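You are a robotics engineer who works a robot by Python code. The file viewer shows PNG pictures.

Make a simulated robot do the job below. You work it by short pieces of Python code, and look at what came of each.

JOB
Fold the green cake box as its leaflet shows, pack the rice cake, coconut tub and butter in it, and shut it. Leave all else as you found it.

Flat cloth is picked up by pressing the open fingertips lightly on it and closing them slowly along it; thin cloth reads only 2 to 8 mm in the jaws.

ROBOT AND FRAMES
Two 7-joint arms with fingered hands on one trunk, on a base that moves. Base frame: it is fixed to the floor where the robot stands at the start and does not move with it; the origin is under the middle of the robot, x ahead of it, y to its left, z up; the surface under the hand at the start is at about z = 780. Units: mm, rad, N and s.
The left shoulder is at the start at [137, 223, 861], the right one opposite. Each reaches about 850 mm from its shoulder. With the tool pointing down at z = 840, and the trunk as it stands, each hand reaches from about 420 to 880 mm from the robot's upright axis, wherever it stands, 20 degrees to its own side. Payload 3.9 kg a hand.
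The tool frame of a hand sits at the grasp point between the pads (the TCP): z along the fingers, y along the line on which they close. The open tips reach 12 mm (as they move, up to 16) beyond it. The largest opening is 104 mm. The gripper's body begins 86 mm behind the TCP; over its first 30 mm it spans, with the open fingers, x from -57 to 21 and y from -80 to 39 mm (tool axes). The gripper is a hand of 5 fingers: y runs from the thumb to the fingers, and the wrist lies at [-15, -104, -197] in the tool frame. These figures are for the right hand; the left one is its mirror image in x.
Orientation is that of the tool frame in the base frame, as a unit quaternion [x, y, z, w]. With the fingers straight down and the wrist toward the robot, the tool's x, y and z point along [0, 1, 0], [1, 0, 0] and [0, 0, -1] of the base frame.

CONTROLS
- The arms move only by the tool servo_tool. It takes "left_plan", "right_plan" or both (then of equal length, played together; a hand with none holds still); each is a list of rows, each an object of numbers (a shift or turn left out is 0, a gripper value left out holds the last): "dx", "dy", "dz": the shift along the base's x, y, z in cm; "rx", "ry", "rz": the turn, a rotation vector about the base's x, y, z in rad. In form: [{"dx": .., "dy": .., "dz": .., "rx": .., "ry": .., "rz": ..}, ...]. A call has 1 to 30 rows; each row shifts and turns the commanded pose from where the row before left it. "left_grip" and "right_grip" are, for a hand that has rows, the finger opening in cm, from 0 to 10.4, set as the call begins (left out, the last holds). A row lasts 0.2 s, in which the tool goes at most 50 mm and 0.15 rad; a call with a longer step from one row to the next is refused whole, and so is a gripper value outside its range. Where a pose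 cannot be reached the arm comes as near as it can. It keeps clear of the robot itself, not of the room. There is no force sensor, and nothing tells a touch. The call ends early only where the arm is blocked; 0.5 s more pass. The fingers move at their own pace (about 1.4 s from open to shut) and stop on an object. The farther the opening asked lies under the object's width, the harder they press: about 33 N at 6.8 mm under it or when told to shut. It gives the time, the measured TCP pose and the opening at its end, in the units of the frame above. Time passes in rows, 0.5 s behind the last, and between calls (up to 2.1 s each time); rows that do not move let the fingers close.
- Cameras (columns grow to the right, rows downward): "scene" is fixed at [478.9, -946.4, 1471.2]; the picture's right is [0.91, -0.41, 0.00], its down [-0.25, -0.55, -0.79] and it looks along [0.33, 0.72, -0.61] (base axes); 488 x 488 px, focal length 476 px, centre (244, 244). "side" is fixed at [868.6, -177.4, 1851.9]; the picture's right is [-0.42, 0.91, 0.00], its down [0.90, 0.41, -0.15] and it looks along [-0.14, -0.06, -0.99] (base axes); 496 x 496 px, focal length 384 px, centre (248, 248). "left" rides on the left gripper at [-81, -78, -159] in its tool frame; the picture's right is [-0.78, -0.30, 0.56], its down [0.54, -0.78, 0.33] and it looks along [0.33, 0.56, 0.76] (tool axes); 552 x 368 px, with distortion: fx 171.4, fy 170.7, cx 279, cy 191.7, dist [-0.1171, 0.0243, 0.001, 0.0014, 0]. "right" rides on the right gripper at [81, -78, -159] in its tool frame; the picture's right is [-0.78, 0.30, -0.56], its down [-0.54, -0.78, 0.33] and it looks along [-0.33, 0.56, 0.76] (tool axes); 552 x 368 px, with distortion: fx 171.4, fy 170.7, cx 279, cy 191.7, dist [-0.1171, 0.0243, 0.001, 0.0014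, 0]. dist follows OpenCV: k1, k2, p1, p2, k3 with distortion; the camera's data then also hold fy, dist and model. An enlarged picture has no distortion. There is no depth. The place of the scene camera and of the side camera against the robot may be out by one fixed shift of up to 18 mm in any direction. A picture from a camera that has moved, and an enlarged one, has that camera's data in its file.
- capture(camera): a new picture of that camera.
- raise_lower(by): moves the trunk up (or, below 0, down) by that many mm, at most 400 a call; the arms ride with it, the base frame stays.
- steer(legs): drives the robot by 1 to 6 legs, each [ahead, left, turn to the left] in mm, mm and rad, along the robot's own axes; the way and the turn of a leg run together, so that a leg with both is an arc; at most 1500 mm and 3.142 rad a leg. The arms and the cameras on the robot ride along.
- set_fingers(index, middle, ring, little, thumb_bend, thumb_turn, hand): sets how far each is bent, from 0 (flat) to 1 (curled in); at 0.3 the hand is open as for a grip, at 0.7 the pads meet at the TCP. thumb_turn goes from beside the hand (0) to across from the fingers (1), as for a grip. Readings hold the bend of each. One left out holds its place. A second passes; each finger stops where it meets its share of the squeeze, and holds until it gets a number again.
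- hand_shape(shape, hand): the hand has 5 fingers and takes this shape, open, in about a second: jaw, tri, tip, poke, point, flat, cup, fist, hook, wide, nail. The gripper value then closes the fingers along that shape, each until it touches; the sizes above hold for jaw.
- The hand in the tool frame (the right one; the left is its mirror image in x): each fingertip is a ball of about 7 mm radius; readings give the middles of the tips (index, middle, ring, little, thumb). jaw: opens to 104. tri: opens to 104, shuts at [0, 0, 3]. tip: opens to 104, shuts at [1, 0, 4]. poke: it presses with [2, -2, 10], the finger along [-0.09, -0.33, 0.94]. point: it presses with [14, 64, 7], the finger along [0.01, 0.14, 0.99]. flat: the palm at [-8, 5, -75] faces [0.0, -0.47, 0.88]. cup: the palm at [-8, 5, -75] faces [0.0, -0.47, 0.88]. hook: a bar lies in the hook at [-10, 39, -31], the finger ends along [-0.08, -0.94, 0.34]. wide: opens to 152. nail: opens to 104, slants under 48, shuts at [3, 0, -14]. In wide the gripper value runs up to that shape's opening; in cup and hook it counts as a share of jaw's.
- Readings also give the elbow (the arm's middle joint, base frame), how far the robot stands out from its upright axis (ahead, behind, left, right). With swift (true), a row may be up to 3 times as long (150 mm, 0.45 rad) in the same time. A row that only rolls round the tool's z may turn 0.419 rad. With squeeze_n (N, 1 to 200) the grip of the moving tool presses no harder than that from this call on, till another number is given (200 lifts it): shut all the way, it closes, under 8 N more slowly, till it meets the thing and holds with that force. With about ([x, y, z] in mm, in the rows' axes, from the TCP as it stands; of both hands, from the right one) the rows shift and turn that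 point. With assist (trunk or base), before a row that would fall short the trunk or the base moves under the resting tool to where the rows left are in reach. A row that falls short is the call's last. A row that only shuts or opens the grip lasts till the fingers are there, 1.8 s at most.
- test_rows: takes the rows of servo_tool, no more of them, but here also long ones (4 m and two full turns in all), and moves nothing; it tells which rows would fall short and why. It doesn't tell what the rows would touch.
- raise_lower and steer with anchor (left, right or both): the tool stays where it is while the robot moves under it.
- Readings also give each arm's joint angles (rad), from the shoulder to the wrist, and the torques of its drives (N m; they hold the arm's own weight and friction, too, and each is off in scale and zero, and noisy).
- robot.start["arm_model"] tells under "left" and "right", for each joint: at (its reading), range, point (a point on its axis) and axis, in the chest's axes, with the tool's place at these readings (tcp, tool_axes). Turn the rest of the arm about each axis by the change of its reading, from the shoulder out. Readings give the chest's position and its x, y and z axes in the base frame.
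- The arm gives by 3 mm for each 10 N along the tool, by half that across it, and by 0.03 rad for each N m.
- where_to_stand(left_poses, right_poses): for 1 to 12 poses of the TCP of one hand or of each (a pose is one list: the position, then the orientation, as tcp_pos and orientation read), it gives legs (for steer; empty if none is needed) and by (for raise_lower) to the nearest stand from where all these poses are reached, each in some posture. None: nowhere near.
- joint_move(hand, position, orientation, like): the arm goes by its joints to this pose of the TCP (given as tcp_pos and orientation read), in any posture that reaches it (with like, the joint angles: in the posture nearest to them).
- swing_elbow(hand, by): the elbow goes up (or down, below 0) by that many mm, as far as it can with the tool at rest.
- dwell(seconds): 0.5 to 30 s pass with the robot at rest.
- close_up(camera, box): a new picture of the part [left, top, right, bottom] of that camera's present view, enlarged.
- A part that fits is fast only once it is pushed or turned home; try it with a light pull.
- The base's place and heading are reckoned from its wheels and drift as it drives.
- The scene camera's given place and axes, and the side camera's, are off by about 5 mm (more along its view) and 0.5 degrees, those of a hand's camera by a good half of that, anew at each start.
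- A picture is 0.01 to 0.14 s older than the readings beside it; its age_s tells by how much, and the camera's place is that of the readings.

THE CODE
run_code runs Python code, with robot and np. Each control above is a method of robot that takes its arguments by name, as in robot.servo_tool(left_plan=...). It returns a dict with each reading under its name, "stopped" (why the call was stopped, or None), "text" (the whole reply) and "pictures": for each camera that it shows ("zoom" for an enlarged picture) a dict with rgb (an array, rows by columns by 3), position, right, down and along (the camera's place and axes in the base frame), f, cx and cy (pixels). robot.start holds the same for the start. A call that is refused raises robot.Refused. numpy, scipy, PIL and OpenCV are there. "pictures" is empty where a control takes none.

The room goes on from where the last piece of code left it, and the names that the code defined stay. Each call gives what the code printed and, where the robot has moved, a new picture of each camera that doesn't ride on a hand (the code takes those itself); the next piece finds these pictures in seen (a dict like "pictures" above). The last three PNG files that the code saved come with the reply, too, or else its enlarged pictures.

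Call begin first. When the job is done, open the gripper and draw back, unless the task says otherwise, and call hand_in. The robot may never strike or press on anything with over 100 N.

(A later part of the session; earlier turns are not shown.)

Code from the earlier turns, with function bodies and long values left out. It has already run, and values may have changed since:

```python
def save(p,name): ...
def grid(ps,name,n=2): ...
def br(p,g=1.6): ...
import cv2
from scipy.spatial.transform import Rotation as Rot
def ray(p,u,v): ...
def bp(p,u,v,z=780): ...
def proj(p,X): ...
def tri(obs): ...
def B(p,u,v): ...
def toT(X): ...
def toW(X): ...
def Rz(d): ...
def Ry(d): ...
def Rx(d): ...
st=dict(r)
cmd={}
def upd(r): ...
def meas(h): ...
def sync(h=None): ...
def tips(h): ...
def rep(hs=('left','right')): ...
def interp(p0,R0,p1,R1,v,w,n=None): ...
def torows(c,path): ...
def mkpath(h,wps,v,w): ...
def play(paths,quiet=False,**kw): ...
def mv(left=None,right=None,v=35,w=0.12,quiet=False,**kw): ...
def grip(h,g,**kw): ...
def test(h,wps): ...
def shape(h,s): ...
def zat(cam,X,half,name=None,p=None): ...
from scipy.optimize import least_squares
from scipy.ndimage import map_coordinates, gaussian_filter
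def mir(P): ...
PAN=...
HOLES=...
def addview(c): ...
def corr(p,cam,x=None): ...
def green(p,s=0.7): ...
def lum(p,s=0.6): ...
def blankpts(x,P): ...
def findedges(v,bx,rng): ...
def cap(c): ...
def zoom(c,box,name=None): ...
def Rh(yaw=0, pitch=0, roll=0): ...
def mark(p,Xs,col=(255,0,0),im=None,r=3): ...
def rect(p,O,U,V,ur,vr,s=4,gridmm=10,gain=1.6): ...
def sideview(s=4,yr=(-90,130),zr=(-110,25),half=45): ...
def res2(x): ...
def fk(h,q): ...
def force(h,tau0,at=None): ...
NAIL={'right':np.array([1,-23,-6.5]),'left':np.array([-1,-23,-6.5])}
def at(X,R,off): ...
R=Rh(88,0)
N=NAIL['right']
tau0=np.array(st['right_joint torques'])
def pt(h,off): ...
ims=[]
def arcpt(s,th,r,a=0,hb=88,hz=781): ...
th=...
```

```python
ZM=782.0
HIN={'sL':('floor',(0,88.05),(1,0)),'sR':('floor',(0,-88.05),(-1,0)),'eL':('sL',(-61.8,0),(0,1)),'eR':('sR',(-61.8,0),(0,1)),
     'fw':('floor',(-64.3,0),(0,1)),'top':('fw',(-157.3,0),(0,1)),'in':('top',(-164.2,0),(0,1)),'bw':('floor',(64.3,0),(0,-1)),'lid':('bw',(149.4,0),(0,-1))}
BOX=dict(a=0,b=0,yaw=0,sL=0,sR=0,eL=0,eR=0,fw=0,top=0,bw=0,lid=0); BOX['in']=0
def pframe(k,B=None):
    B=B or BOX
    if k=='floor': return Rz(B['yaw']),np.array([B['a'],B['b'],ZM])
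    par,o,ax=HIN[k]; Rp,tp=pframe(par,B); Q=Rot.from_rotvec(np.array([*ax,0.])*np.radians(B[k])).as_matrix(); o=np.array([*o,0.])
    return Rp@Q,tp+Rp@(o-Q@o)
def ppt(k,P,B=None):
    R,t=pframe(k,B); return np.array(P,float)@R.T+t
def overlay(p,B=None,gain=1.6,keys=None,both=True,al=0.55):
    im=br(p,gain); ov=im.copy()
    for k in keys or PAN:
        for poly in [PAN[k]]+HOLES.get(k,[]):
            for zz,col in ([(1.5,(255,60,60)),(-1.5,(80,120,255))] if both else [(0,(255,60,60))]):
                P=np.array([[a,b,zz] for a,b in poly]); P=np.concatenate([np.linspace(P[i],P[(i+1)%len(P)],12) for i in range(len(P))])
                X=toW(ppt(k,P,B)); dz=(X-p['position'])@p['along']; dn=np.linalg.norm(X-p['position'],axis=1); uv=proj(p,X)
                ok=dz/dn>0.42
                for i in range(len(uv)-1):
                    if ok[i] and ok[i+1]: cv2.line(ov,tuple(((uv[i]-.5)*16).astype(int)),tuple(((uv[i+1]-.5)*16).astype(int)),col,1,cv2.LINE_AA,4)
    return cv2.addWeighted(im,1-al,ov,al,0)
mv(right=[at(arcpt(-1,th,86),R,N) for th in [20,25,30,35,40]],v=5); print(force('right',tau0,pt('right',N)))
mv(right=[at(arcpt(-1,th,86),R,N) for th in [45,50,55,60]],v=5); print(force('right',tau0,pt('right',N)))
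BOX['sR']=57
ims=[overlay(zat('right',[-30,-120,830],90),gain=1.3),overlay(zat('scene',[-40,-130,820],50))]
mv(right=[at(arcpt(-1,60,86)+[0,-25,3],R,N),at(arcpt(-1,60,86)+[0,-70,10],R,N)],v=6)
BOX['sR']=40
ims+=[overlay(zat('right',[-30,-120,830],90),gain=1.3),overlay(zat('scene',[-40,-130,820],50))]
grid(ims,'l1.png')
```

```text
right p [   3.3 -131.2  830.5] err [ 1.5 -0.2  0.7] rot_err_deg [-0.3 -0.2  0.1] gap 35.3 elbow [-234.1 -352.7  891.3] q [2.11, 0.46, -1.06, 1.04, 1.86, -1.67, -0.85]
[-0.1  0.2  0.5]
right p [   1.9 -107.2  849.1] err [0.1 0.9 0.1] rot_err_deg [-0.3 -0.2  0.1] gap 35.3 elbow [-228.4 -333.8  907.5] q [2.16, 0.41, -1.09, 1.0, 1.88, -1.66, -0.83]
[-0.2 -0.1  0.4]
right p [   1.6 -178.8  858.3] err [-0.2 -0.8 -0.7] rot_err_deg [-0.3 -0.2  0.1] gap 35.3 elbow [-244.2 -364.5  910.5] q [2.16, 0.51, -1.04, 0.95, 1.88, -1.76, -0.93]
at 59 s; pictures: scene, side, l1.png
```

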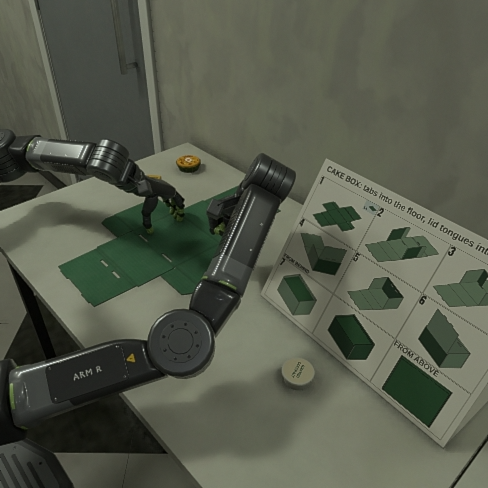

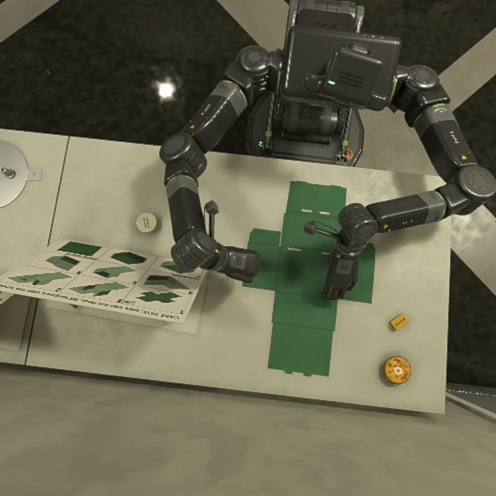

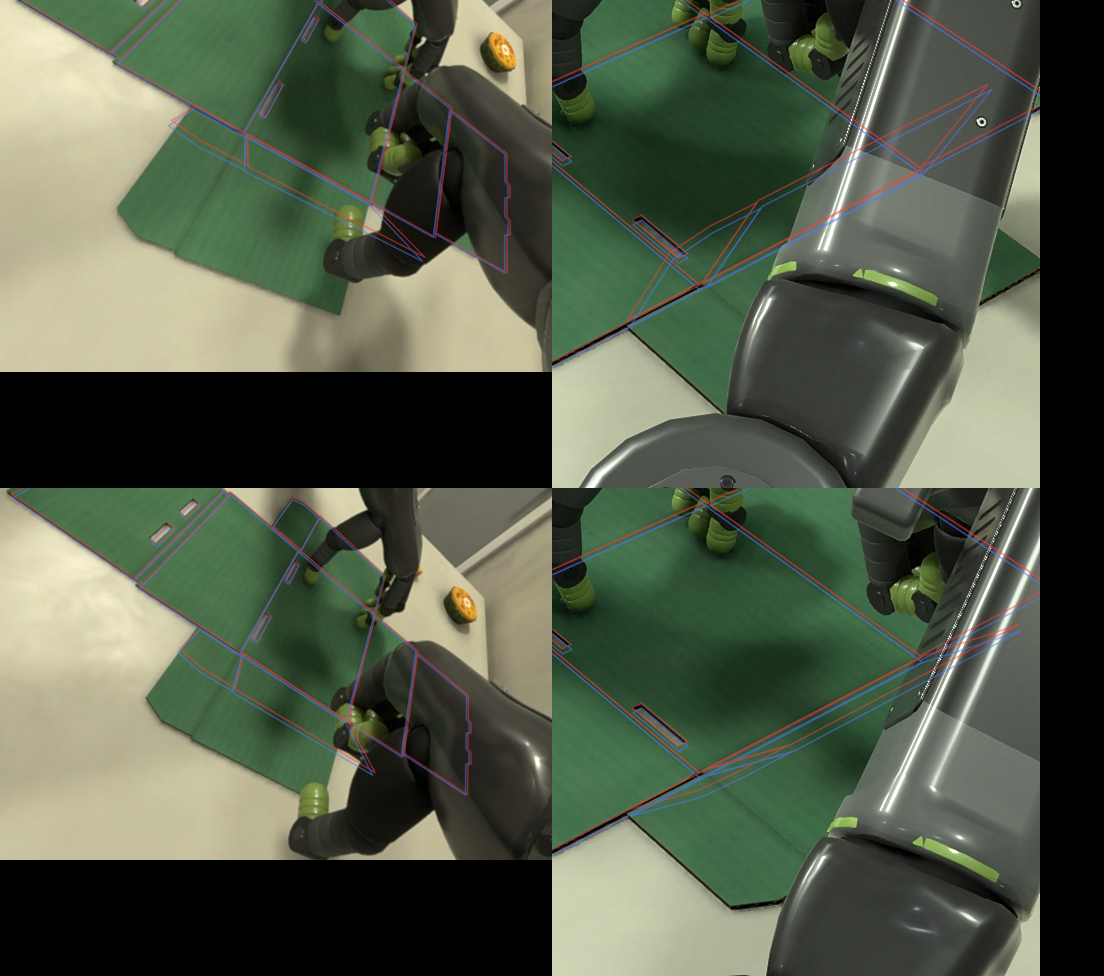

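```python
def nailin(h,X0,d,R,N,dist=16,fz=3.0,fin=5.5):
    X0=np.array(X0,float); d=np.array(d,float)
    mv(**{h:at([*X0[:2],800],R,N)},v=20,quiet=True)
    mv(**{h:at([*X0[:2],787],R,N)},v=8,quiet=True)
    mv(**{h:at([*X0[:2],785],R,N)},v=8,quiet=True)
    tau0=np.array(st[h+'_joint torques'])
    for z in np.arange(782,774,-1.3):
        mv(**{h:at([*X0[:2],z],R,N)},v=6,quiet=True); F=force(h,tau0,pt(h,N))
        if F[2]>fz: break
    print('down',z,pt(h,N),F)
    for s in np.arange(5,dist+.1,1.5):
        X=np.array([*X0[:2],z])+d*s
        mv(**{h:at(X,R,N)},v=3,quiet=True); F=force(h,tau0,pt(h,N))
        if -F@d>fin: break
    print('in',X,pt(h,N),F)
    return tau0,X
mv(left=((0,50,786),None),v=5)
R=Rh(80,4)
mv(right=at((-10,-190,830),R,N))
tau0,X=nailin('right',(-10,-188),(0,1,0),R,N,dist=18,fin=6.5)
rr=abs(X[1])-88
ims=[]
for th,pi in [(2,4),(5,5),(8,8),(11,12),(14,16),(17,20),(20,24),(24,25),(28,25)]:
    R=Rx(pi)@Rh(80,0)
    mv(right=at(arcpt(-1,th,rr,-10),R,N),v=3,w=0.04,quiet=True); F=force('right',tau0,pt('right',N))
    t=np.radians(th); fr=F@[0,-np.cos(t),np.sin(t)]; ft=F@[0,np.sin(t),np.cos(t)]
    print(th,round(rr,1),pt('right',N),F,round(fr,1),round(ft,1),st['right_bend'][4])
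    if fr<1.5: break
    rr+=np.clip((fr-6.5)*0.4,-1.2,1.2)
    if th in(14,20): ims.append(br(zat('right',pt('right',N),35),1.3))
BOX['sR']=th
grid(ims+[br(zat('right',pt('right',N),35),1.3),overlay(zat('right',[-30,-120,830],90),gain=1.3)],'l1.png')
```

```text
left p [  2.2  49.9 795.9] err [ 2.2 -0.1  9.9] rot_err_deg [-0.2 -0.5 -0.2] gap 65.8 elbow [-232.   338.4  942.4] q [2.29, 0.41, -1.51, 1.58, 1.2, -1.47, 1.18]
right p [  -5.9 -167.9  825.4] err [-1.  -0.8  0.3] rot_err_deg [-0.1 -0.1  0.1] gap 35.3 elbow [-257.4 -400.9  873.2] q [2.05, 0.63, -1.04, 1.19, 1.89, -1.57, -0.75]
down 778.1000000000001 [ -11.8 -187.9  780.4] [-0.6  0.6  3.2]
in [ -10.  -172.5  778.1] [ -10.7 -176.   781.4] [-0.5 -7.1  4.1]
2 84.5 [ -11.5 -175.1  784.6] [ 0.2 -5.2  0. ] 5.2 -0.2 0.39
5 84.0 [ -11.9 -174.3  788.8] [ 0.7 -5.1 -0.5] 5.0 -0.9 0.39
8 83.4 [ -10.2 -174.   792.2] [-0.7 -5.6  0.3] 5.6 -0.5 0.39
11 83.0 [ -10.6 -172.9  798.9] [-1.4 -8.1  3.3] 8.6 1.7 0.39
STOPPED stopped in row 3 (right hand): the arm was blocked; the commanded pose is now the measured one
right p [  -4.2 -148.2  804.4] err [ 0.8 -2.2  3.2] rot_err_deg [-3.  -1.   0.1] gap 35.1 elbow [-261.7 -407.4  842.4] q [1.93, 0.65, -0.97, 1.24, 1.96, -1.45, -0.78]
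Traceback (most recent call last):
  File "code20", line 26, in <module>
    mv(right=at(arcpt(-1,th,rr,-10),R,N),v=3,w=0.04,quiet=True); F=force('right',tau0,pt('right',N))
    ~~^^^^^^^^^^^^^^^^^^^^^^^^^^^^^^^^^^^^^^^^^^^^^^^^^^^^^^^^^
  File "code8", line 59, in mv
    return play(paths,quiet,**kw)
  File "code8", line 52, in play
    raise RuntimeError('stopped')
RuntimeError: stopped
at 73 s; pictures: scene, side
```

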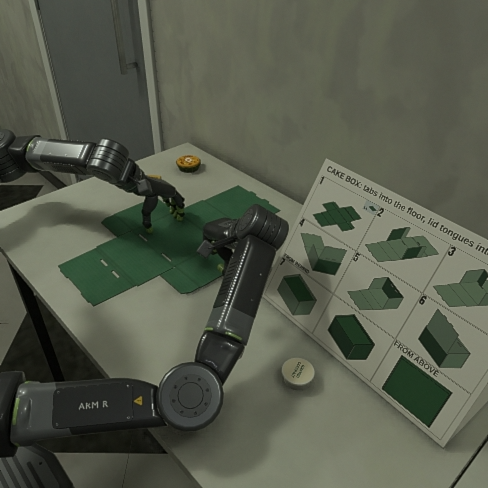

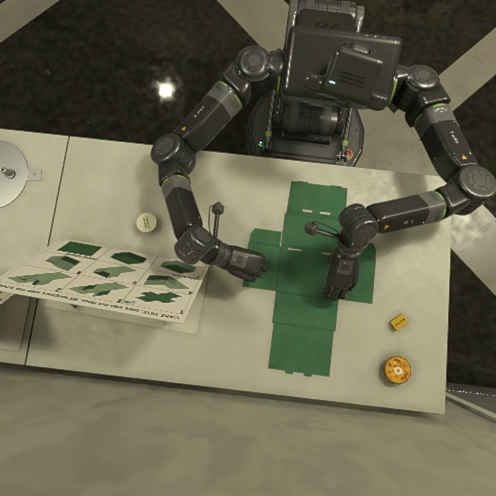

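```python
print(st['right_joint torques'],tau0)
r=upd(robot.swing_elbow(hand='right',by=70)); print(r['stopped']); rep(); print(st['right_joint torques'],st['trunk travel left (down, up)'])
BOX['sR']=13
grid([br(zat('right',pt('right',N),35),1.3),overlay(zat('right',[-30,-120,830],90),gain=1.3)],'l1.png')
```

```text
[5.13, -1.87, 7.05, 2.08, 0.84, 0.45, 0.01] [15.8  1.5  6.8  2.4  0.7  0.4 -0.1]
None
left p [  3.2  48.9 795.1] err [ 3.2 -1.1  9.1] rot_err_deg [-0.2 -0.5 -0.1] gap 69.5 elbow [-232.7  340.2  941.8] q [2.3, 0.41, -1.51, 1.58, 1.2, -1.48, 1.18]
right p [  -5.4 -149.5  803.1] err [-1.2 -1.3 -1.3] rot_err_deg [0.2 0.2 0.1] gap 35.1 elbow [-282.9 -426.1  911.7] q [2.24, 0.74, -1.54, 1.25, 2.35, -1.22, -0.93]
[15.21, -0.07, 7.65, 0.53, 0.83, 0.28, 0.01] [-27.0, 365.0]
at 74 s; pictures: scene, side, l1.png
```

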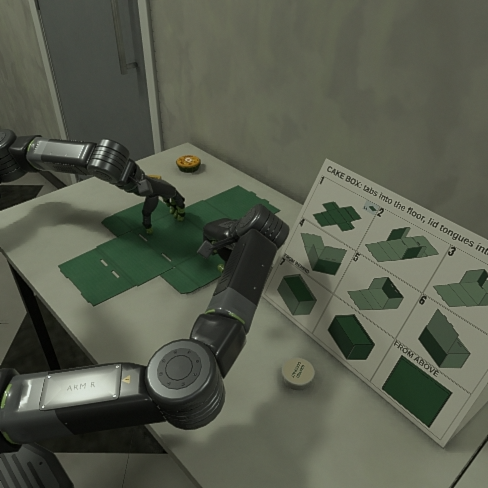

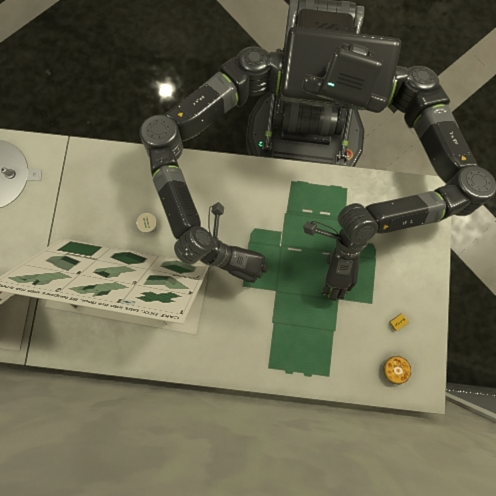

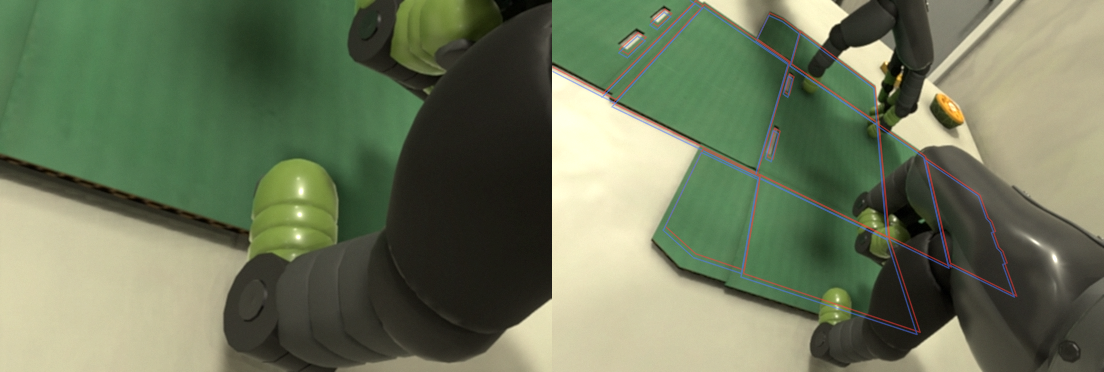

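```python
mv(left=((0,60,830),None),right=((-10,-170,840),Rh(80,0)))
r=upd(robot.raise_lower(by=110)); print(r['stopped'],st['chest position'],st['chest axes'],st['stands out']); sync(); rep()
# generic silhouette fit
FREE={'sL':[(1,2),(2,3)],'eL':[(1,2),(2,3),(3,4),(4,0)],'fw':[(1,2),(3,0)],'in':[(1,2),(2,3),(4,5),(6,7),(8,9),(10,11),(11,0)],'bw':[(1,2),(3,0)],'lid':[(1,2),(2,3),(6,7),(10,11),(11,0)],'floor':[(0,1),(1,2),(2,3),(3,0)]}
FREE['sR']=FREE['sL']; FREE['eR']=FREE['eL']; FREE['fw']=FREE['fw']+[(2,3)]; FREE['bw']=FREE['bw']+[(2,3)]; FREE['sL']=FREE['sR']=FREE['sL']+[(3,0)]
SP={}
for k,es in FREE.items():
    P=np.array(PAN[k]); c=P.mean(0); L_=[]
    for i,j in es:
        L=np.linalg.norm(P[j]-P[i]); t=(P[j]-P[i])/L; n=np.array([-t[1],t[0]]); n*=np.sign(n@((P[i]+P[j])/2-c))
        for u in np.arange(4,L-3,5): L_.append([*(P[i]+t*u),0,*t,0,*n,0])
    SP[k]=np.array(L_)
def sil(v,B,rng):
    g=green(v); L=lum(v); H,Wd=g.shape; out=[]; ts=np.arange(-rng,rng+.01,.25)
    for k,S_ in SP.items():
        X=ppt(k,S_[:,:3],B); Xw=toW(X); ok=((Xw-v['position'])@v['along'])/np.linalg.norm(Xw-v['position'],axis=1)>0.45
        uv=proj(v,Xw); ut=proj(v,toW(ppt(k,S_[:,:3]+S_[:,3:6],B)))-uv; un=proj(v,toW(ppt(k,S_[:,:3]+S_[:,6:9],B)))-uv; uz=proj(v,toW(ppt(k,S_[:,:3]+[0,0,1],B)))-uv
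        n=ut[:,::-1]*[1,-1]; n/=np.linalg.norm(n,axis=1)[:,None]; n*=np.sign((un*n).sum(1))[:,None]; sz=np.sign((uz*n).sum(1))*1.5
        for i in np.where(ok)[0]:
            xy=uv[i]+uz[i]*sz[i]+ts[:,None]*n[i]
            if xy.min()<2 or xy[:,0].max()>Wd-3 or xy[:,1].max()>H-3: continue
            pr=map_coordinates(g,[xy[:,1]-.5,xy[:,0]-.5],order=1); lr=map_coordinates(L,[xy[:,1]-.5,xy[:,0]-.5],order=1)
            d=np.gradient(lr); j=d.argmax()
            if j<6 or j>len(ts)-7: continue
            jo=min(len(ts)-1,j+8)
            if pr[max(0,j-24):j].max()-pr[jo]<0.07 or lr[jo]<lr[max(0,j-8)]*1.6 or lr[jo]<65 or pr[jo]>0.03: continue
            out.append((k,[*S_[i,:2],sz[i]],xy[j],n[i]))
    return out
def fit(vs,keys,rngs=(10,6,3.5),B=None,clicks=()):
    B=B or BOX
    for rng in rngs:
        E=[sil(v,B,rng*(1.6 if v['f']>800 else 1)) for v in vs]
        G=[]
        for v,e in zip(vs,E):
            for k in SP:
                ee=[x for x in e if x[0]==k]
                if ee: G.append((v,k,np.array([x[1] for x in ee]),np.array([x[2] for x in ee]),np.array([x[3] for x in ee])))
        x0=np.array([B[k] for k in keys],float)
        def f(x):
            Bq=dict(B); Bq.update(zip(keys,x))
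            return np.concatenate([((proj(v,toW(ppt(k,P,Bq)))-xy)*n).sum(1) for v,k,P,xy,n in G]+[(x-x0)*0.05])
        s=least_squares(f,x0,loss='cauchy',f_scale=rng/4); B.update(zip(keys,[float(t) for t in s.x]))
    cnt={}
    for v,k,P,_,_ in G: cnt[k]=cnt.get(k,0)+len(P)
    print({k:round(B[k],1) for k in keys},'n',cnt,'med',np.median(abs(s.fun)).round(2))
BOX['sR']=0
mv(left=((-60,200,920),Rh(-20,0)),right=((-60,-200,920),Rh(20,0)))
vs=[cap('left'),cap('right'),zoom('side',[225,170,400,385])]
fit(vs,['a','b','yaw','sR'])
grid([overlay(v) for v in vs],'l1.png')
```

```text
left p [  1.7  58.9 838.2] err [ 1.7 -1.1  8.2] rot_err_deg [-0.1 -0.4 -0. ] gap 69.5 elbow [-238.   339.8  963.1] q [2.38, 0.41, -1.47, 1.53, 1.28, -1.52, 1.11]
right p [ -11.1 -170.6  838.2] err [-1.1 -0.6 -1.8] rot_err_deg [ 0.1  0.3 -0.2] gap 35.1 elbow [-282.3 -406.9  956.4] q [2.43, 0.66, -1.64, 1.18, 2.27, -1.4, -0.84]
None [122.6, -242.6, 1010.5] [[0.9254, 0.294, -0.2392], [-0.3026, 0.9531, 0.0005], [0.2281, 0.0719, 0.971]] [745.0, 436.0, 362.0, 402.0]
left p [  5.1  60.5 945.7] err [0. 0. 0.] rot_err_deg [0. 0. 0.] gap 69.5 elbow [-268.8  286.   998.9] q [1.76, 0.23, -1.0, 1.29, 0.82, -1.67, 0.81]
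right p [  -9.2 -169.4  943.9] err [0. 0. 0.] rot_err_deg [0. 0. 0.] gap 35.1 elbow [-283.  -325.7 1011.2] q [1.78, 0.37, -0.78, 0.79, 1.54, -1.75, -0.94]
left p [-61.9 199.1 921.2] err [-1.9 -0.9  1.2] rot_err_deg [ 0.1 -0.1  0.2] gap 69.5 elbow [-335.7  424.1  950. ] q [1.55, 0.7, -0.8, 1.69, 1.11, -1.6, 0.41]
right p [ -61.9 -201.5  922.4] err [-1.9 -1.5  2.4] rot_err_deg [-0.3 -0.3 -0.2] gap 35.1 elbow [-337.1 -421.6  948.8] q [1.54, 0.7, -0.78, 1.68, 1.1, -1.6, 0.39]
{'a': -0.3, 'b': 2.1, 'yaw': -0.3, 'sR': 1.4} n {'sL': 121, 'eL': 60, 'fw': 66, 'in': 112, 'bw': 102, 'lid': 196, 'floor': 2, 'sR': 123, 'eR': 60} med 0.34
at 80 s; pictures: scene, side, l1.png
```

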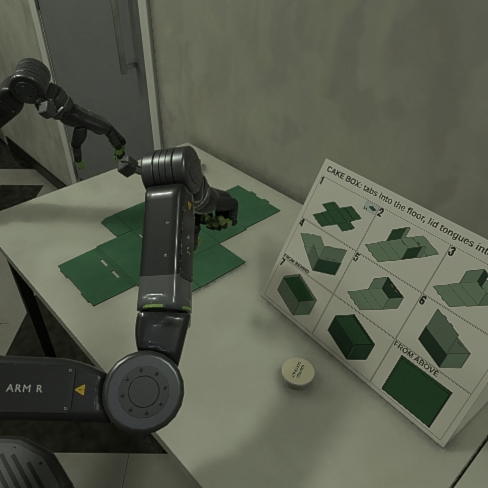

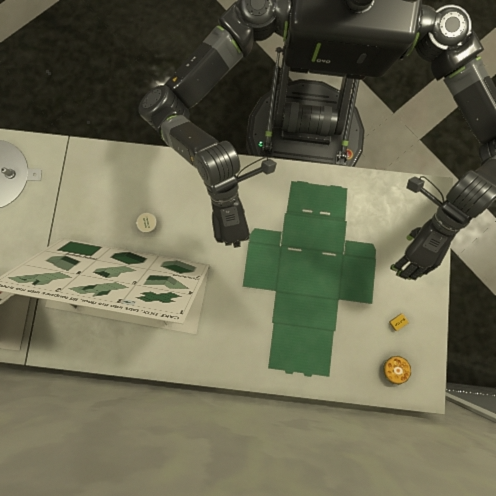

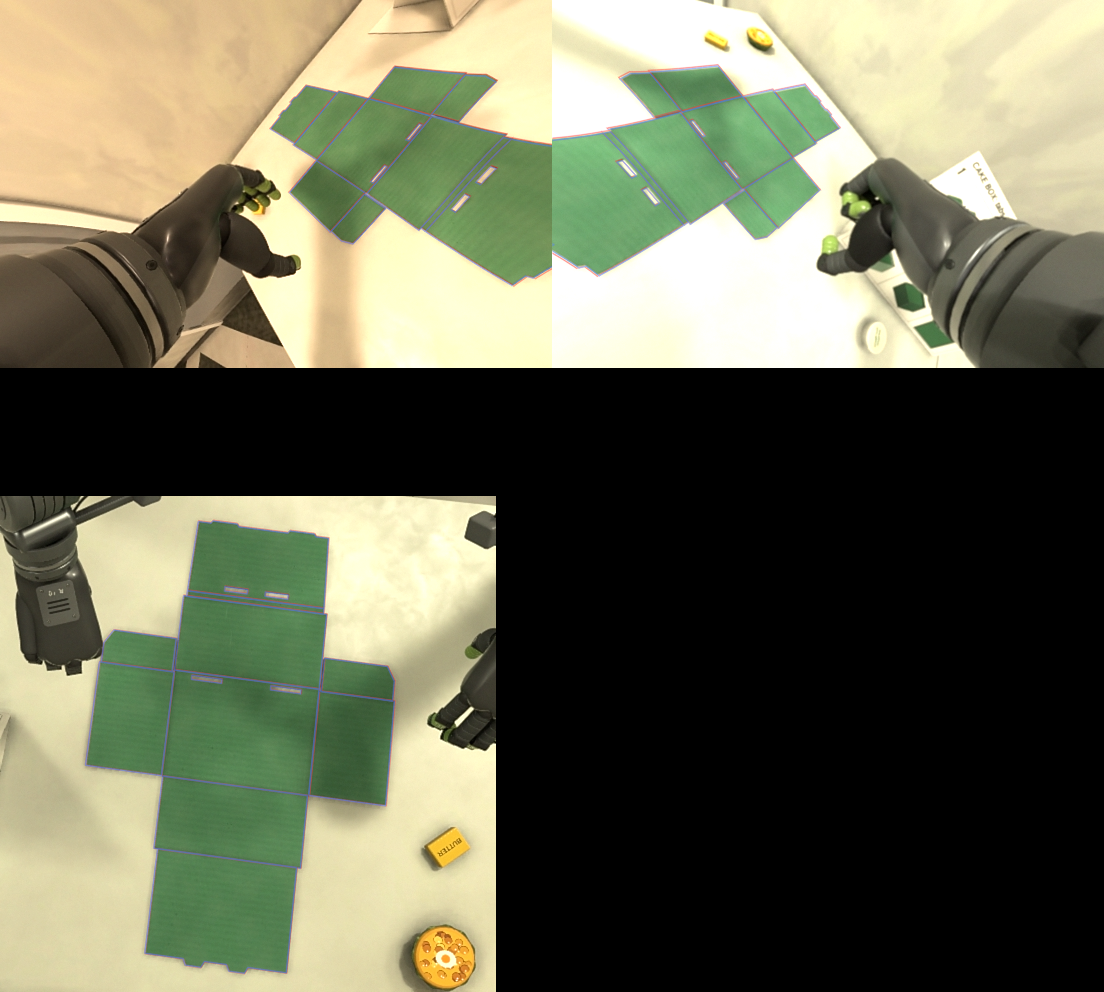

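```python
_play=play
def play(paths,quiet=False,**kw):
    try: r=_play(paths,quiet,**kw)
    except RuntimeError:
        sync(); raise
    for h in paths:
        if st[h+'_elbow'][2]<885: print('!! elbow low',h,toT(st[h+'_elbow']))
    return r
def elbow(h,z=930):
    if st[h+'_elbow'][2]<z-10:
        r=upd(robot.swing_elbow(hand=h,by=float(z-st[h+'_elbow'][2]))); print('elbow',h,toT(st[h+'_elbow']),r['stopped'])
N=NAIL['right']
print(toT(st['chest position']))
for yaw in (80,60):
  print(test('right',[at((-10,-190,850),Rh(yaw,0),N),at((-10,-190,781),Rh(yaw,0),N),at((-10,-170,820),Rx(25)@Rh(yaw,0),N),at((-10,-60,860),Rx(25)@Rh(yaw,0),N)]))
print(test('left',[((0,50,850),Rh(0,0)),((0,50,790),Rh(0,0))]))
```

```text
[-627.3    2.4 1010. ]
every row is in reach
right fingertips at the last pose, as now bent (base frame): [[727.0, -122.0, 918.0], [740.0, -114.0, 907.0], [757.0, -118.0, 913.0], [770.0, -119.0, 916.0], [729.0, -126.0, 868.0]]
every row is in reach
right fingertips at the last pose, as now bent (base frame): [[733.0, -120.0, 918.0], [746.0, -117.0, 905.0], [762.0, -126.0, 909.0], [774.0, -131.0, 910.0], [727.0, -126.0, 868.0]]
every row is in reach
left fingertips at the last pose, as now bent (base frame): [[744.0, 0.0, 788.0], [739.0, 16.0, 788.0], [735.0, 31.0, 792.0], [732.0, 46.0, 805.0], [663.0, -20.0, 789.0]]
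at 80 s; pictures: scene, side
```

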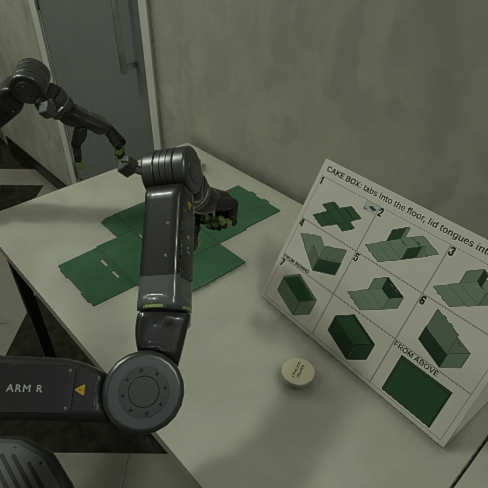

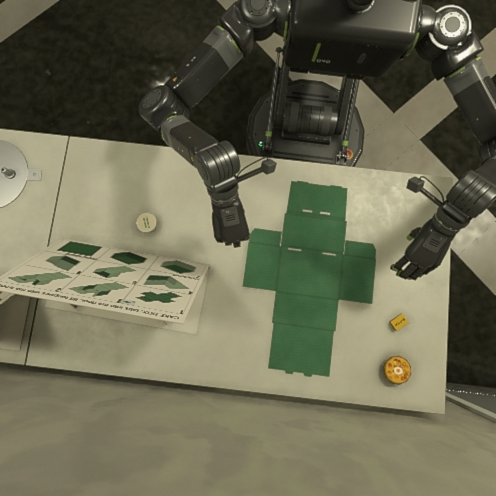

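```python
def press(h,X,R,f=12,z0=800,zmin=780,off=(0,0,0),step=2):
    mv(**{h:at([*X,z0+3],R,off)},v=20,quiet=True); elbow(h,920)
    mv(**{h:at([*X,z0],R,off)},v=6,quiet=True); t0=np.array(st[h+'_joint torques'])
    for z in np.arange(z0-step,zmin-.1,-step):
        mv(**{h:at([*X,z],R,off)},v=6,quiet=True); F=force(h,t0,pt(h,np.array(off,float)))
        if F[2]>f: break
    print('press',h,z,pt(h,np.array(off,float)),F,'tips z',tips(h)[:,2],'elbow z',st[h+'_elbow'][2]); return t0
mv(left=((-5,55,850),Rh(0,0)),right=at((-15,-190,850),Rh(75,4),N))
tauL=press('left',(-5,55),Rh(0,0),f=14)
elbow('right',950)
R=Rh(75,4)
tau0,X=nailin('right',(-15,-187),(0,1,0),R,N,dist=19,fin=6.0)
rep()
```

```text
left p [ -6.8  53.9 853. ] err [-1.8 -1.1  3. ] rot_err_deg [ 0.1 -0.3 -0.2] gap 69.5 elbow [-279.4  295.7  928.4] q [1.55, 0.27, -1.01, 1.43, 0.68, -1.61, 0.88]
right p [  -8.8 -168.5  847.3] err [-0.9 -0.9  2.2] rot_err_deg [ 0.2 -0.2  0.1] gap 35.1 elbow [-300.8 -357.9  931.2] q [1.51, 0.47, -0.74, 1.03, 1.53, -1.54, -0.88]
elbow left [-286.8  307.1  917.9] None
press left 782.0 [ -5.4  53.8 794.7] [-0.4  0.4 14.8] tips z [791.5 791.2 795.7 807.7 791.4] elbow z 909.3
elbow right [-303.8 -374.2  952.5] None
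down 774.2000000000003 [ -16.9 -188.4  780. ] [-0.3 -1.   3.4]
in [ -15.  -168.5  774.2] [ -16.1 -173.3  780.6] [-0.  -6.2  3.7]
left p [ -6.2  53.4 793.6] err [-1.2 -1.6 11.6] rot_err_deg [-0.3 -0.4 -0.2] gap 70.8 elbow [-286.2  305.9  909.1] q [1.48, 0.3, -1.1, 1.43, 0.66, -1.48, 0.94]
right p [  -9.  -150.9  775.7] err [-1.  -4.8  6.4] rot_err_deg [-0.1 -0.3 -0.1] gap 35.9 elbow [-309.3 -364.2  912.6] q [1.46, 0.5, -0.94, 1.03, 1.63, -1.34, -0.93]
at 104 s; pictures: scene, side
```

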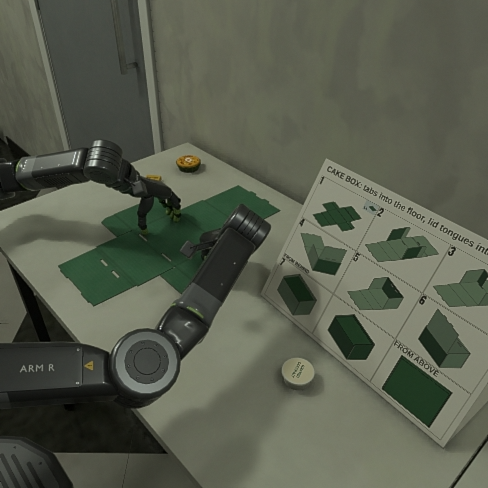

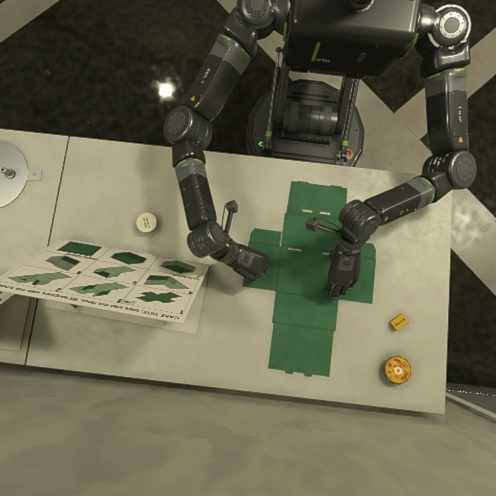

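```python
def lift(h,hinge,out,R0,N,tau0,X,sched,f=6.5,shots=(),rr=None):
    # hinge: point on the crease opposite the nail; out: unit vector from crease to edge
    hinge=np.array(hinge,float); out=np.array(out,float); up=np.array([0,0,1.]); ax=np.cross(out,up)
    rr=rr or (X-hinge)@out; ims=[]
    for th,pi in sched:
        t=np.radians(th); er=out*np.cos(t)+up*np.sin(t); et=-out*np.sin(t)+up*np.cos(t)
        R=Rot.from_rotvec(-ax*np.radians(pi)).as_matrix()@R0
        mv(**{h:at(hinge+er*rr,R,N)},v=3,w=0.04,quiet=True); F=force(h,tau0,pt(h,N)); fr=F@er; ft=-F@et
        print(th,round(rr,1),pt(h,N),F,'fr',round(fr,1),'ft',round(ft,1),'elb',st[h+'_elbow'][2])
        if th in shots: ims.append(br(zat(h,pt(h,N),35),1.3))
        if fr<1.5 and th>3: break
        rr+=np.clip((fr-f)*0.4,-1.5,1.5)
    return th,rr,ims
th,rr,ims=lift('right',(-15,-86,778),(0,-1,0),Rh(75,4),N,tau0,X,[(2,0),(5,1),(8,4),(11,7),(14,10),(17,13),(20,16),(23,19),(26,20),(29,20)],shots=(14,20))
BOX['sR']=th
grid(ims+[br(zat('right',pt('right',N),35),1.3),overlay(zat('right',[-30,-120,830],90),gain=1.3)],'l1.png')
```

```text
2 82.5 [ -17.3 -174.2  783.5] [ 0.6 -4.6 -0.8] fr 4.5 ft 0.9 elb 920.5
5 81.7 [ -16.4 -172.6  788.5] [ 1.6 -4.4 -1.2] fr 4.3 ft 1.6 elb 917.2
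8 80.8 [ -17.8 -171.9  792.7] [ 1.1 -7.3 -0.6] fr 7.2 ft 1.6 elb 912.1
11 81.1 [ -16.4 -170.2  798.3] [ 1.1 -5.7 -0.8] fr 5.4 ft 1.9 elb 913.8
14 80.7 [ -16.9 -168.9  801.1] [ 1.1 -7.6 -0.1] fr 7.4 ft 2.0 elb 907.1
17 81.0 [ -17.2 -169.3  805.1] [ 1.5 -6.6 -0.2] fr 6.3 ft 2.1 elb 901.8
20 80.9 [ -17.3 -167.3  809.2] [ 1.1 -8.4  0.2] fr 8.0 ft 2.7 elb 903.1
23 81.5 [ -15.7 -166.7  813.3] [ 1.3 -6.2 -0.4] fr 5.5 ft 2.8 elb 901.0
26 81.1 [ -16.9 -164.   818.4] [ 1.2 -7.5  0.1] fr 6.7 ft 3.2 elb 901.0
29 81.2 [ -16.6 -162.4  821.8] [ 0.6 -7.9  0.8] fr 7.3 ft 3.1 elb 899.8
at 112 s; pictures: scene, side, l1.png
```

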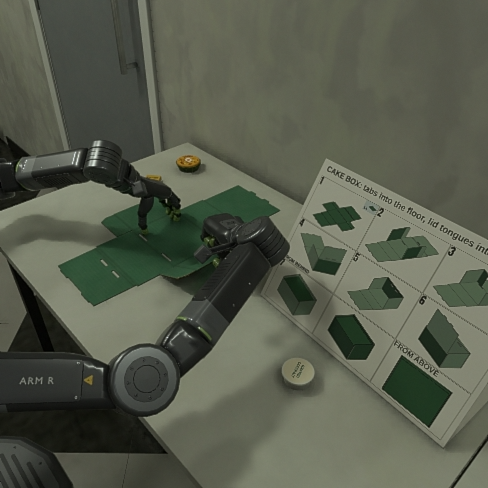

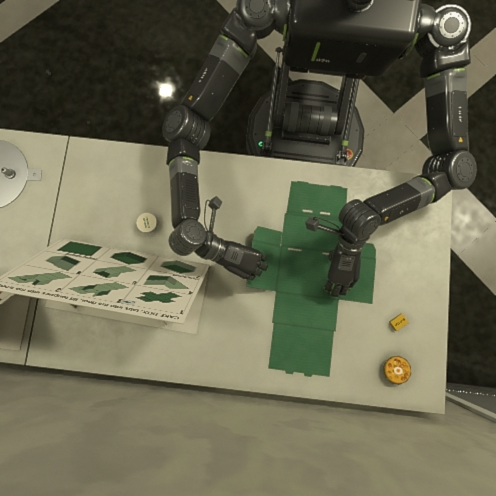

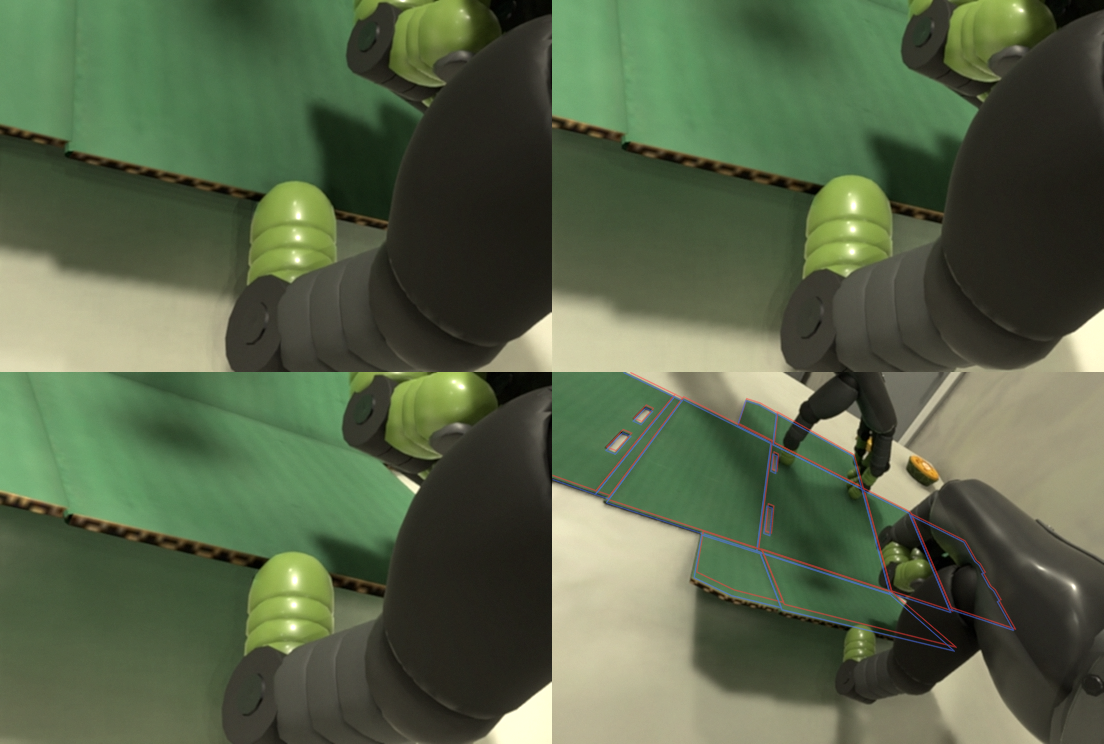

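```python
th,rr,ims=lift('right',(-15,-86,778),(0,-1,0),Rh(75,4),N,tau0,X,[(t,20) for t in range(33,66,4)],shots=(45,53),rr=rr,f=6)
BOX['sR']=th
grid(ims+[br(zat('right',pt('right',N),35),1.3),overlay(zat('right',[-30,-120,830],90),gain=1.3)],'l1.png')
```

```text
33 81.6 [ -17.4 -161.1  825.5] [ 0.5 -6.9  0.6] fr 6.1 ft 3.2 elb 904.0
37 81.6 [ -16.6 -156.8  832.7] [ 0.2 -6.9  1.3] fr 6.3 ft 3.1 elb 903.8
41 81.7 [ -17.2 -153.   837.2] [ 1.3 -6.3  1.4] fr 5.7 ft 3.1 elb 905.0
45 81.6 [ -16.1 -150.   841.6] [ 0.1 -7.6  3.1] fr 7.6 ft 3.2 elb 909.1
49 82.2 [ -17.7 -144.9  845.5] [ 0.5 -6.5  2.7] fr 6.3 ft 3.2 elb 908.2
53 82.3 [ -14.9 -139.7  848.6] [ 0.8 -5.5  1.9] fr 4.8 ft 3.2 elb 908.2
57 81.9 [ -15.  -135.7  851.2] [ 0.  -5.9  3.3] fr 6.0 ft 3.1 elb 913.6
61 81.8 [ -16.5 -128.5  854.3] [ 1.  -2.4 -0.7] fr 0.6 ft 2.4 elb 913.6
at 118 s; pictures: scene, side, l1.png
```

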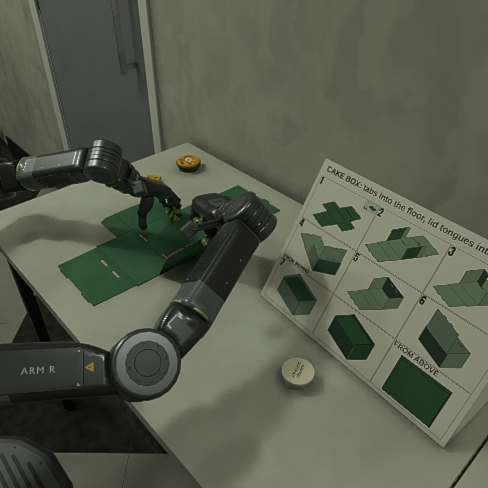

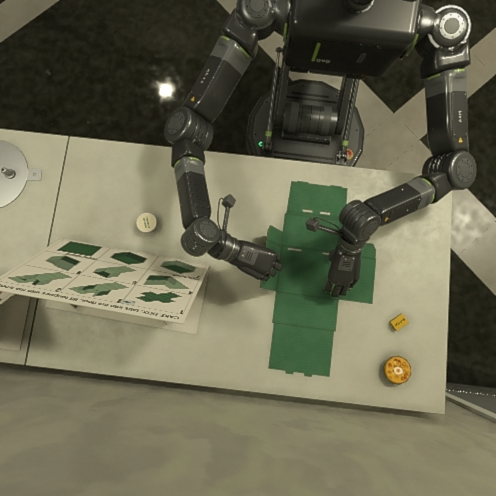

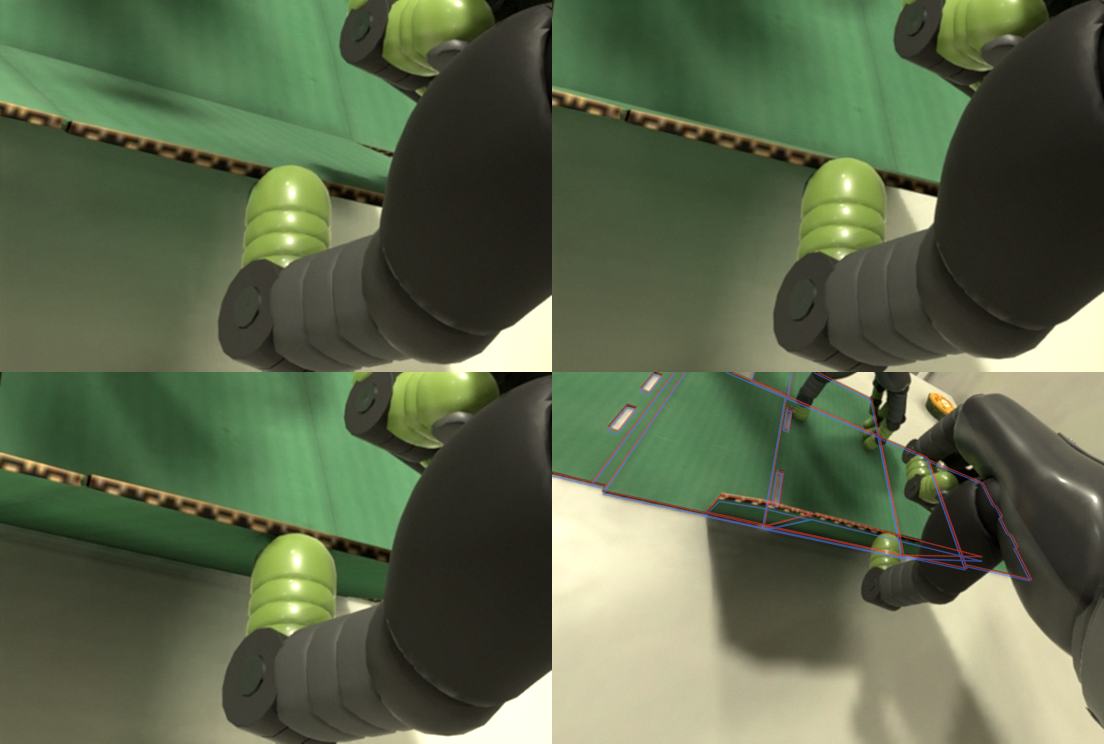

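```python
TH={'right':np.array([1,-29,-14.]),'left':np.array([-1,-29,-14.])}
def ballpt(hinge,out,th,r,off=8.5):
    t=np.radians(th); out=np.array(out,float); up=np.array([0,0,1.])
    return np.array(hinge,float)+r*(out*np.cos(t)+up*np.sin(t))-off*(-out*np.sin(t)+up*np.cos(t))
T_=TH['right']; print(pt('right',T_),cmd['right'][0]+cmd['right'][1]@T_)
Hh=(-15,-86,780); R=Rx(15)@Rh(75,4)
mv(right=[at(ballpt(Hh,(0,-1,0),t,r),R,T_) for t,r in [(70,82),(80,78),(90,76),(100,76),(110,76)]],v=6,w=0.05)
print(pt('right',T_),force('right',tau0,pt('right',T_)))
BOX['sR']=110
vs=[zat('right',[-30,-80,830],90),zat('left',[-30,-80,830],90),zat('side',[-20,-60,830],45)]
fit(vs,['a','b','yaw','sR'])
ims=[overlay(v,gain=1.3) for v in vs[:2]]
mv(right=[at(ballpt(Hh,(0,-1,0),t,r),R,T_) for t,r in [(100,76),(90,76),(80,76),(65,80)]],v=8,w=0.05)
BOX['sR']=85
vs=[zat('right',[-30,-80,830],90),zat('left',[-30,-80,830],90),zat('side',[-20,-60,830],45)]
fit(vs,['a','b','yaw','sR'])
grid(ims+[overlay(v,gain=1.3) for v in vs],'l1.png')
```

```text
[ -18.2 -136.8  858.8] [ -16.7 -134.   854.1]
right p [ -7.1 -39.9 854.2] err [-0.8 -2.6  4. ] rot_err_deg [-0.  -0.2  0.1] gap 35.3 elbow [-291.4 -323.   919.6] q [1.51, 0.36, -0.88, 1.04, 1.74, -1.24, -0.8]
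[-15.7 -70.6 858.3] [-0.3 -2.9 -0.6]
{'a': -0.8, 'b': 2.7, 'yaw': -0.1, 'sR': 107.8} n {'fw': 13, 'bw': 23, 'lid': 16, 'floor': 16, 'sR': 4, 'eR': 14} med 0.4
right p [ -6.6 -99.6 848.5] err [-0.4 -2.9  3.7] rot_err_deg [-0.1 -0.3  0. ] gap 34.9 elbow [-300.  -352.2  920.8] q [1.5, 0.46, -0.87, 1.04, 1.81, -1.3, -0.89]
{'a': -0.5, 'b': 2.9, 'yaw': -0.1, 'sR': 87.2} n {'sL': 15, 'eL': 21, 'fw': 32, 'in': 7, 'bw': 32, 'lid': 32, 'sR': 1, 'eR': 10} med 0.25
at 124 s; pictures: scene, side, l1.png
```

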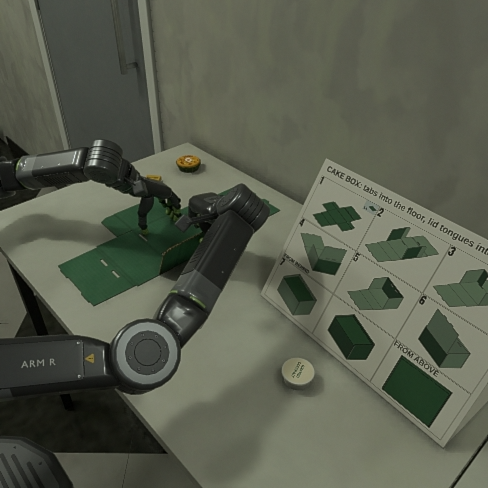

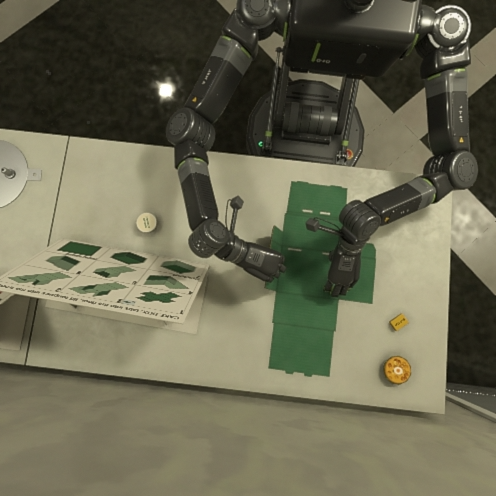

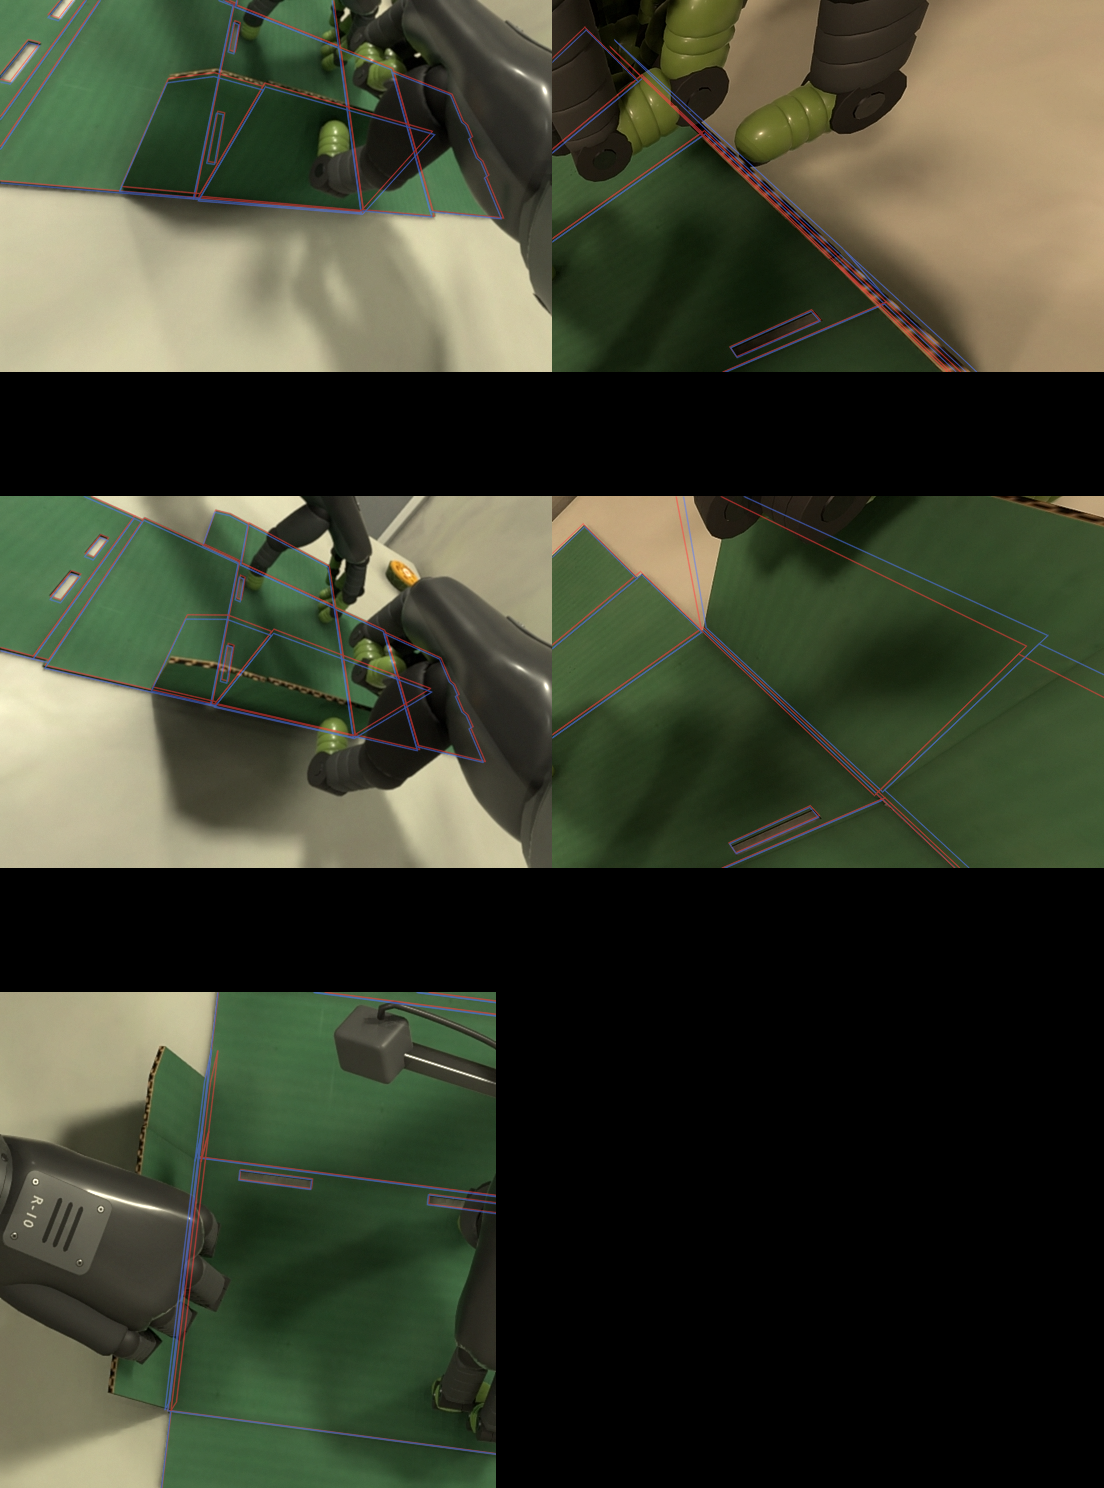

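```python
EDG={'sL':[(2,3)],'sR':[(2,3)],'eL':[(1,2),(2,3),(3,4)],'eR':[(1,2),(2,3),(3,4)],'fw':[(1,2),(3,0)],'in':[(1,2),(11,0),(6,7),(4,5),(8,9)],'bw':[(1,2),(3,0)],'lid':[(1,2),(11,0),(2,3),(6,7),(10,11)]}
def escore(vs,k,B):
    tot=0
    for v in vs:
        if '_R' not in v: v['_R']=gaussian_filter(v['rgb'][...,0].astype(float),0.6)
        H,Wd=v['_R'].shape
        for i,j in EDG[k]:
            p,q=np.array(PAN[k][i]),np.array(PAN[k][j]); n=int(np.linalg.norm(q-p)/0.7); P=np.c_[np.linspace(p,q,n),np.zeros(n)]
            X=toW(ppt(k,P,B)); uv=proj(v,X); ok=(uv.min(1)>1)&(uv[:,0]<Wd-2)&(uv[:,1]<H-2)&((X-v['position'])@v['along']>20)
            s=map_coordinates(v['_R'],[uv[:,1]-.5,uv[:,0]-.5],order=1,mode='nearest')
            d=np.abs(s[3:]-s[:-3])/(s[3:]+s[:-3]+30); tot+=(np.minimum(d,0.25)*(ok[3:]&ok[:-3])).sum()
    return tot
def scan(vs,key,lo,hi,panel=None,step=0.5,set_=True):
    A=np.arange(lo,hi,step); outs=[]
    Sx=np.array([[escore([v],panel or key,{**BOX,key:a}) for a in A] for v in vs]); tot=gaussian_filter(Sx.sum(0),1)
    best=float(A[tot.argmax()]); print(key,'=',best,'score',tot.max().round(1),'base',np.median(tot).round(1),[(v['cam'],float(A[gaussian_filter(s,1).argmax()]),round(float(s.max()),1)) for v,s in zip(vs,Sx)])
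    if set_: BOX[key]=best
    return best
scan(vs,'sR',40,120)
print(pt('right',T_),force('right',tau0,pt('right',T_)))
upd(robot.dwell(seconds=10))
vs=[zat('right',[-30,-80,830],90),zat('side',[-20,-60,830],45)]
scan(vs,'sR',40,120)
```

```text
sR = 69.0 score 27.4 base 13.9 [('right', 69.0, 17.4), ('left', 91.5, 5.9), ('side', 68.5, 15.5)]
[ -15.4 -130.4  852.6] [ 0.4 -0.3 -0.7]
sR = 69.0 score 25.6 base 12.8 [('right', 69.0, 17.3), ('side', 68.5, 15.4)]
at 134 s; pictures: scene, side, 265_zoom.png, 266_zoom.png
```

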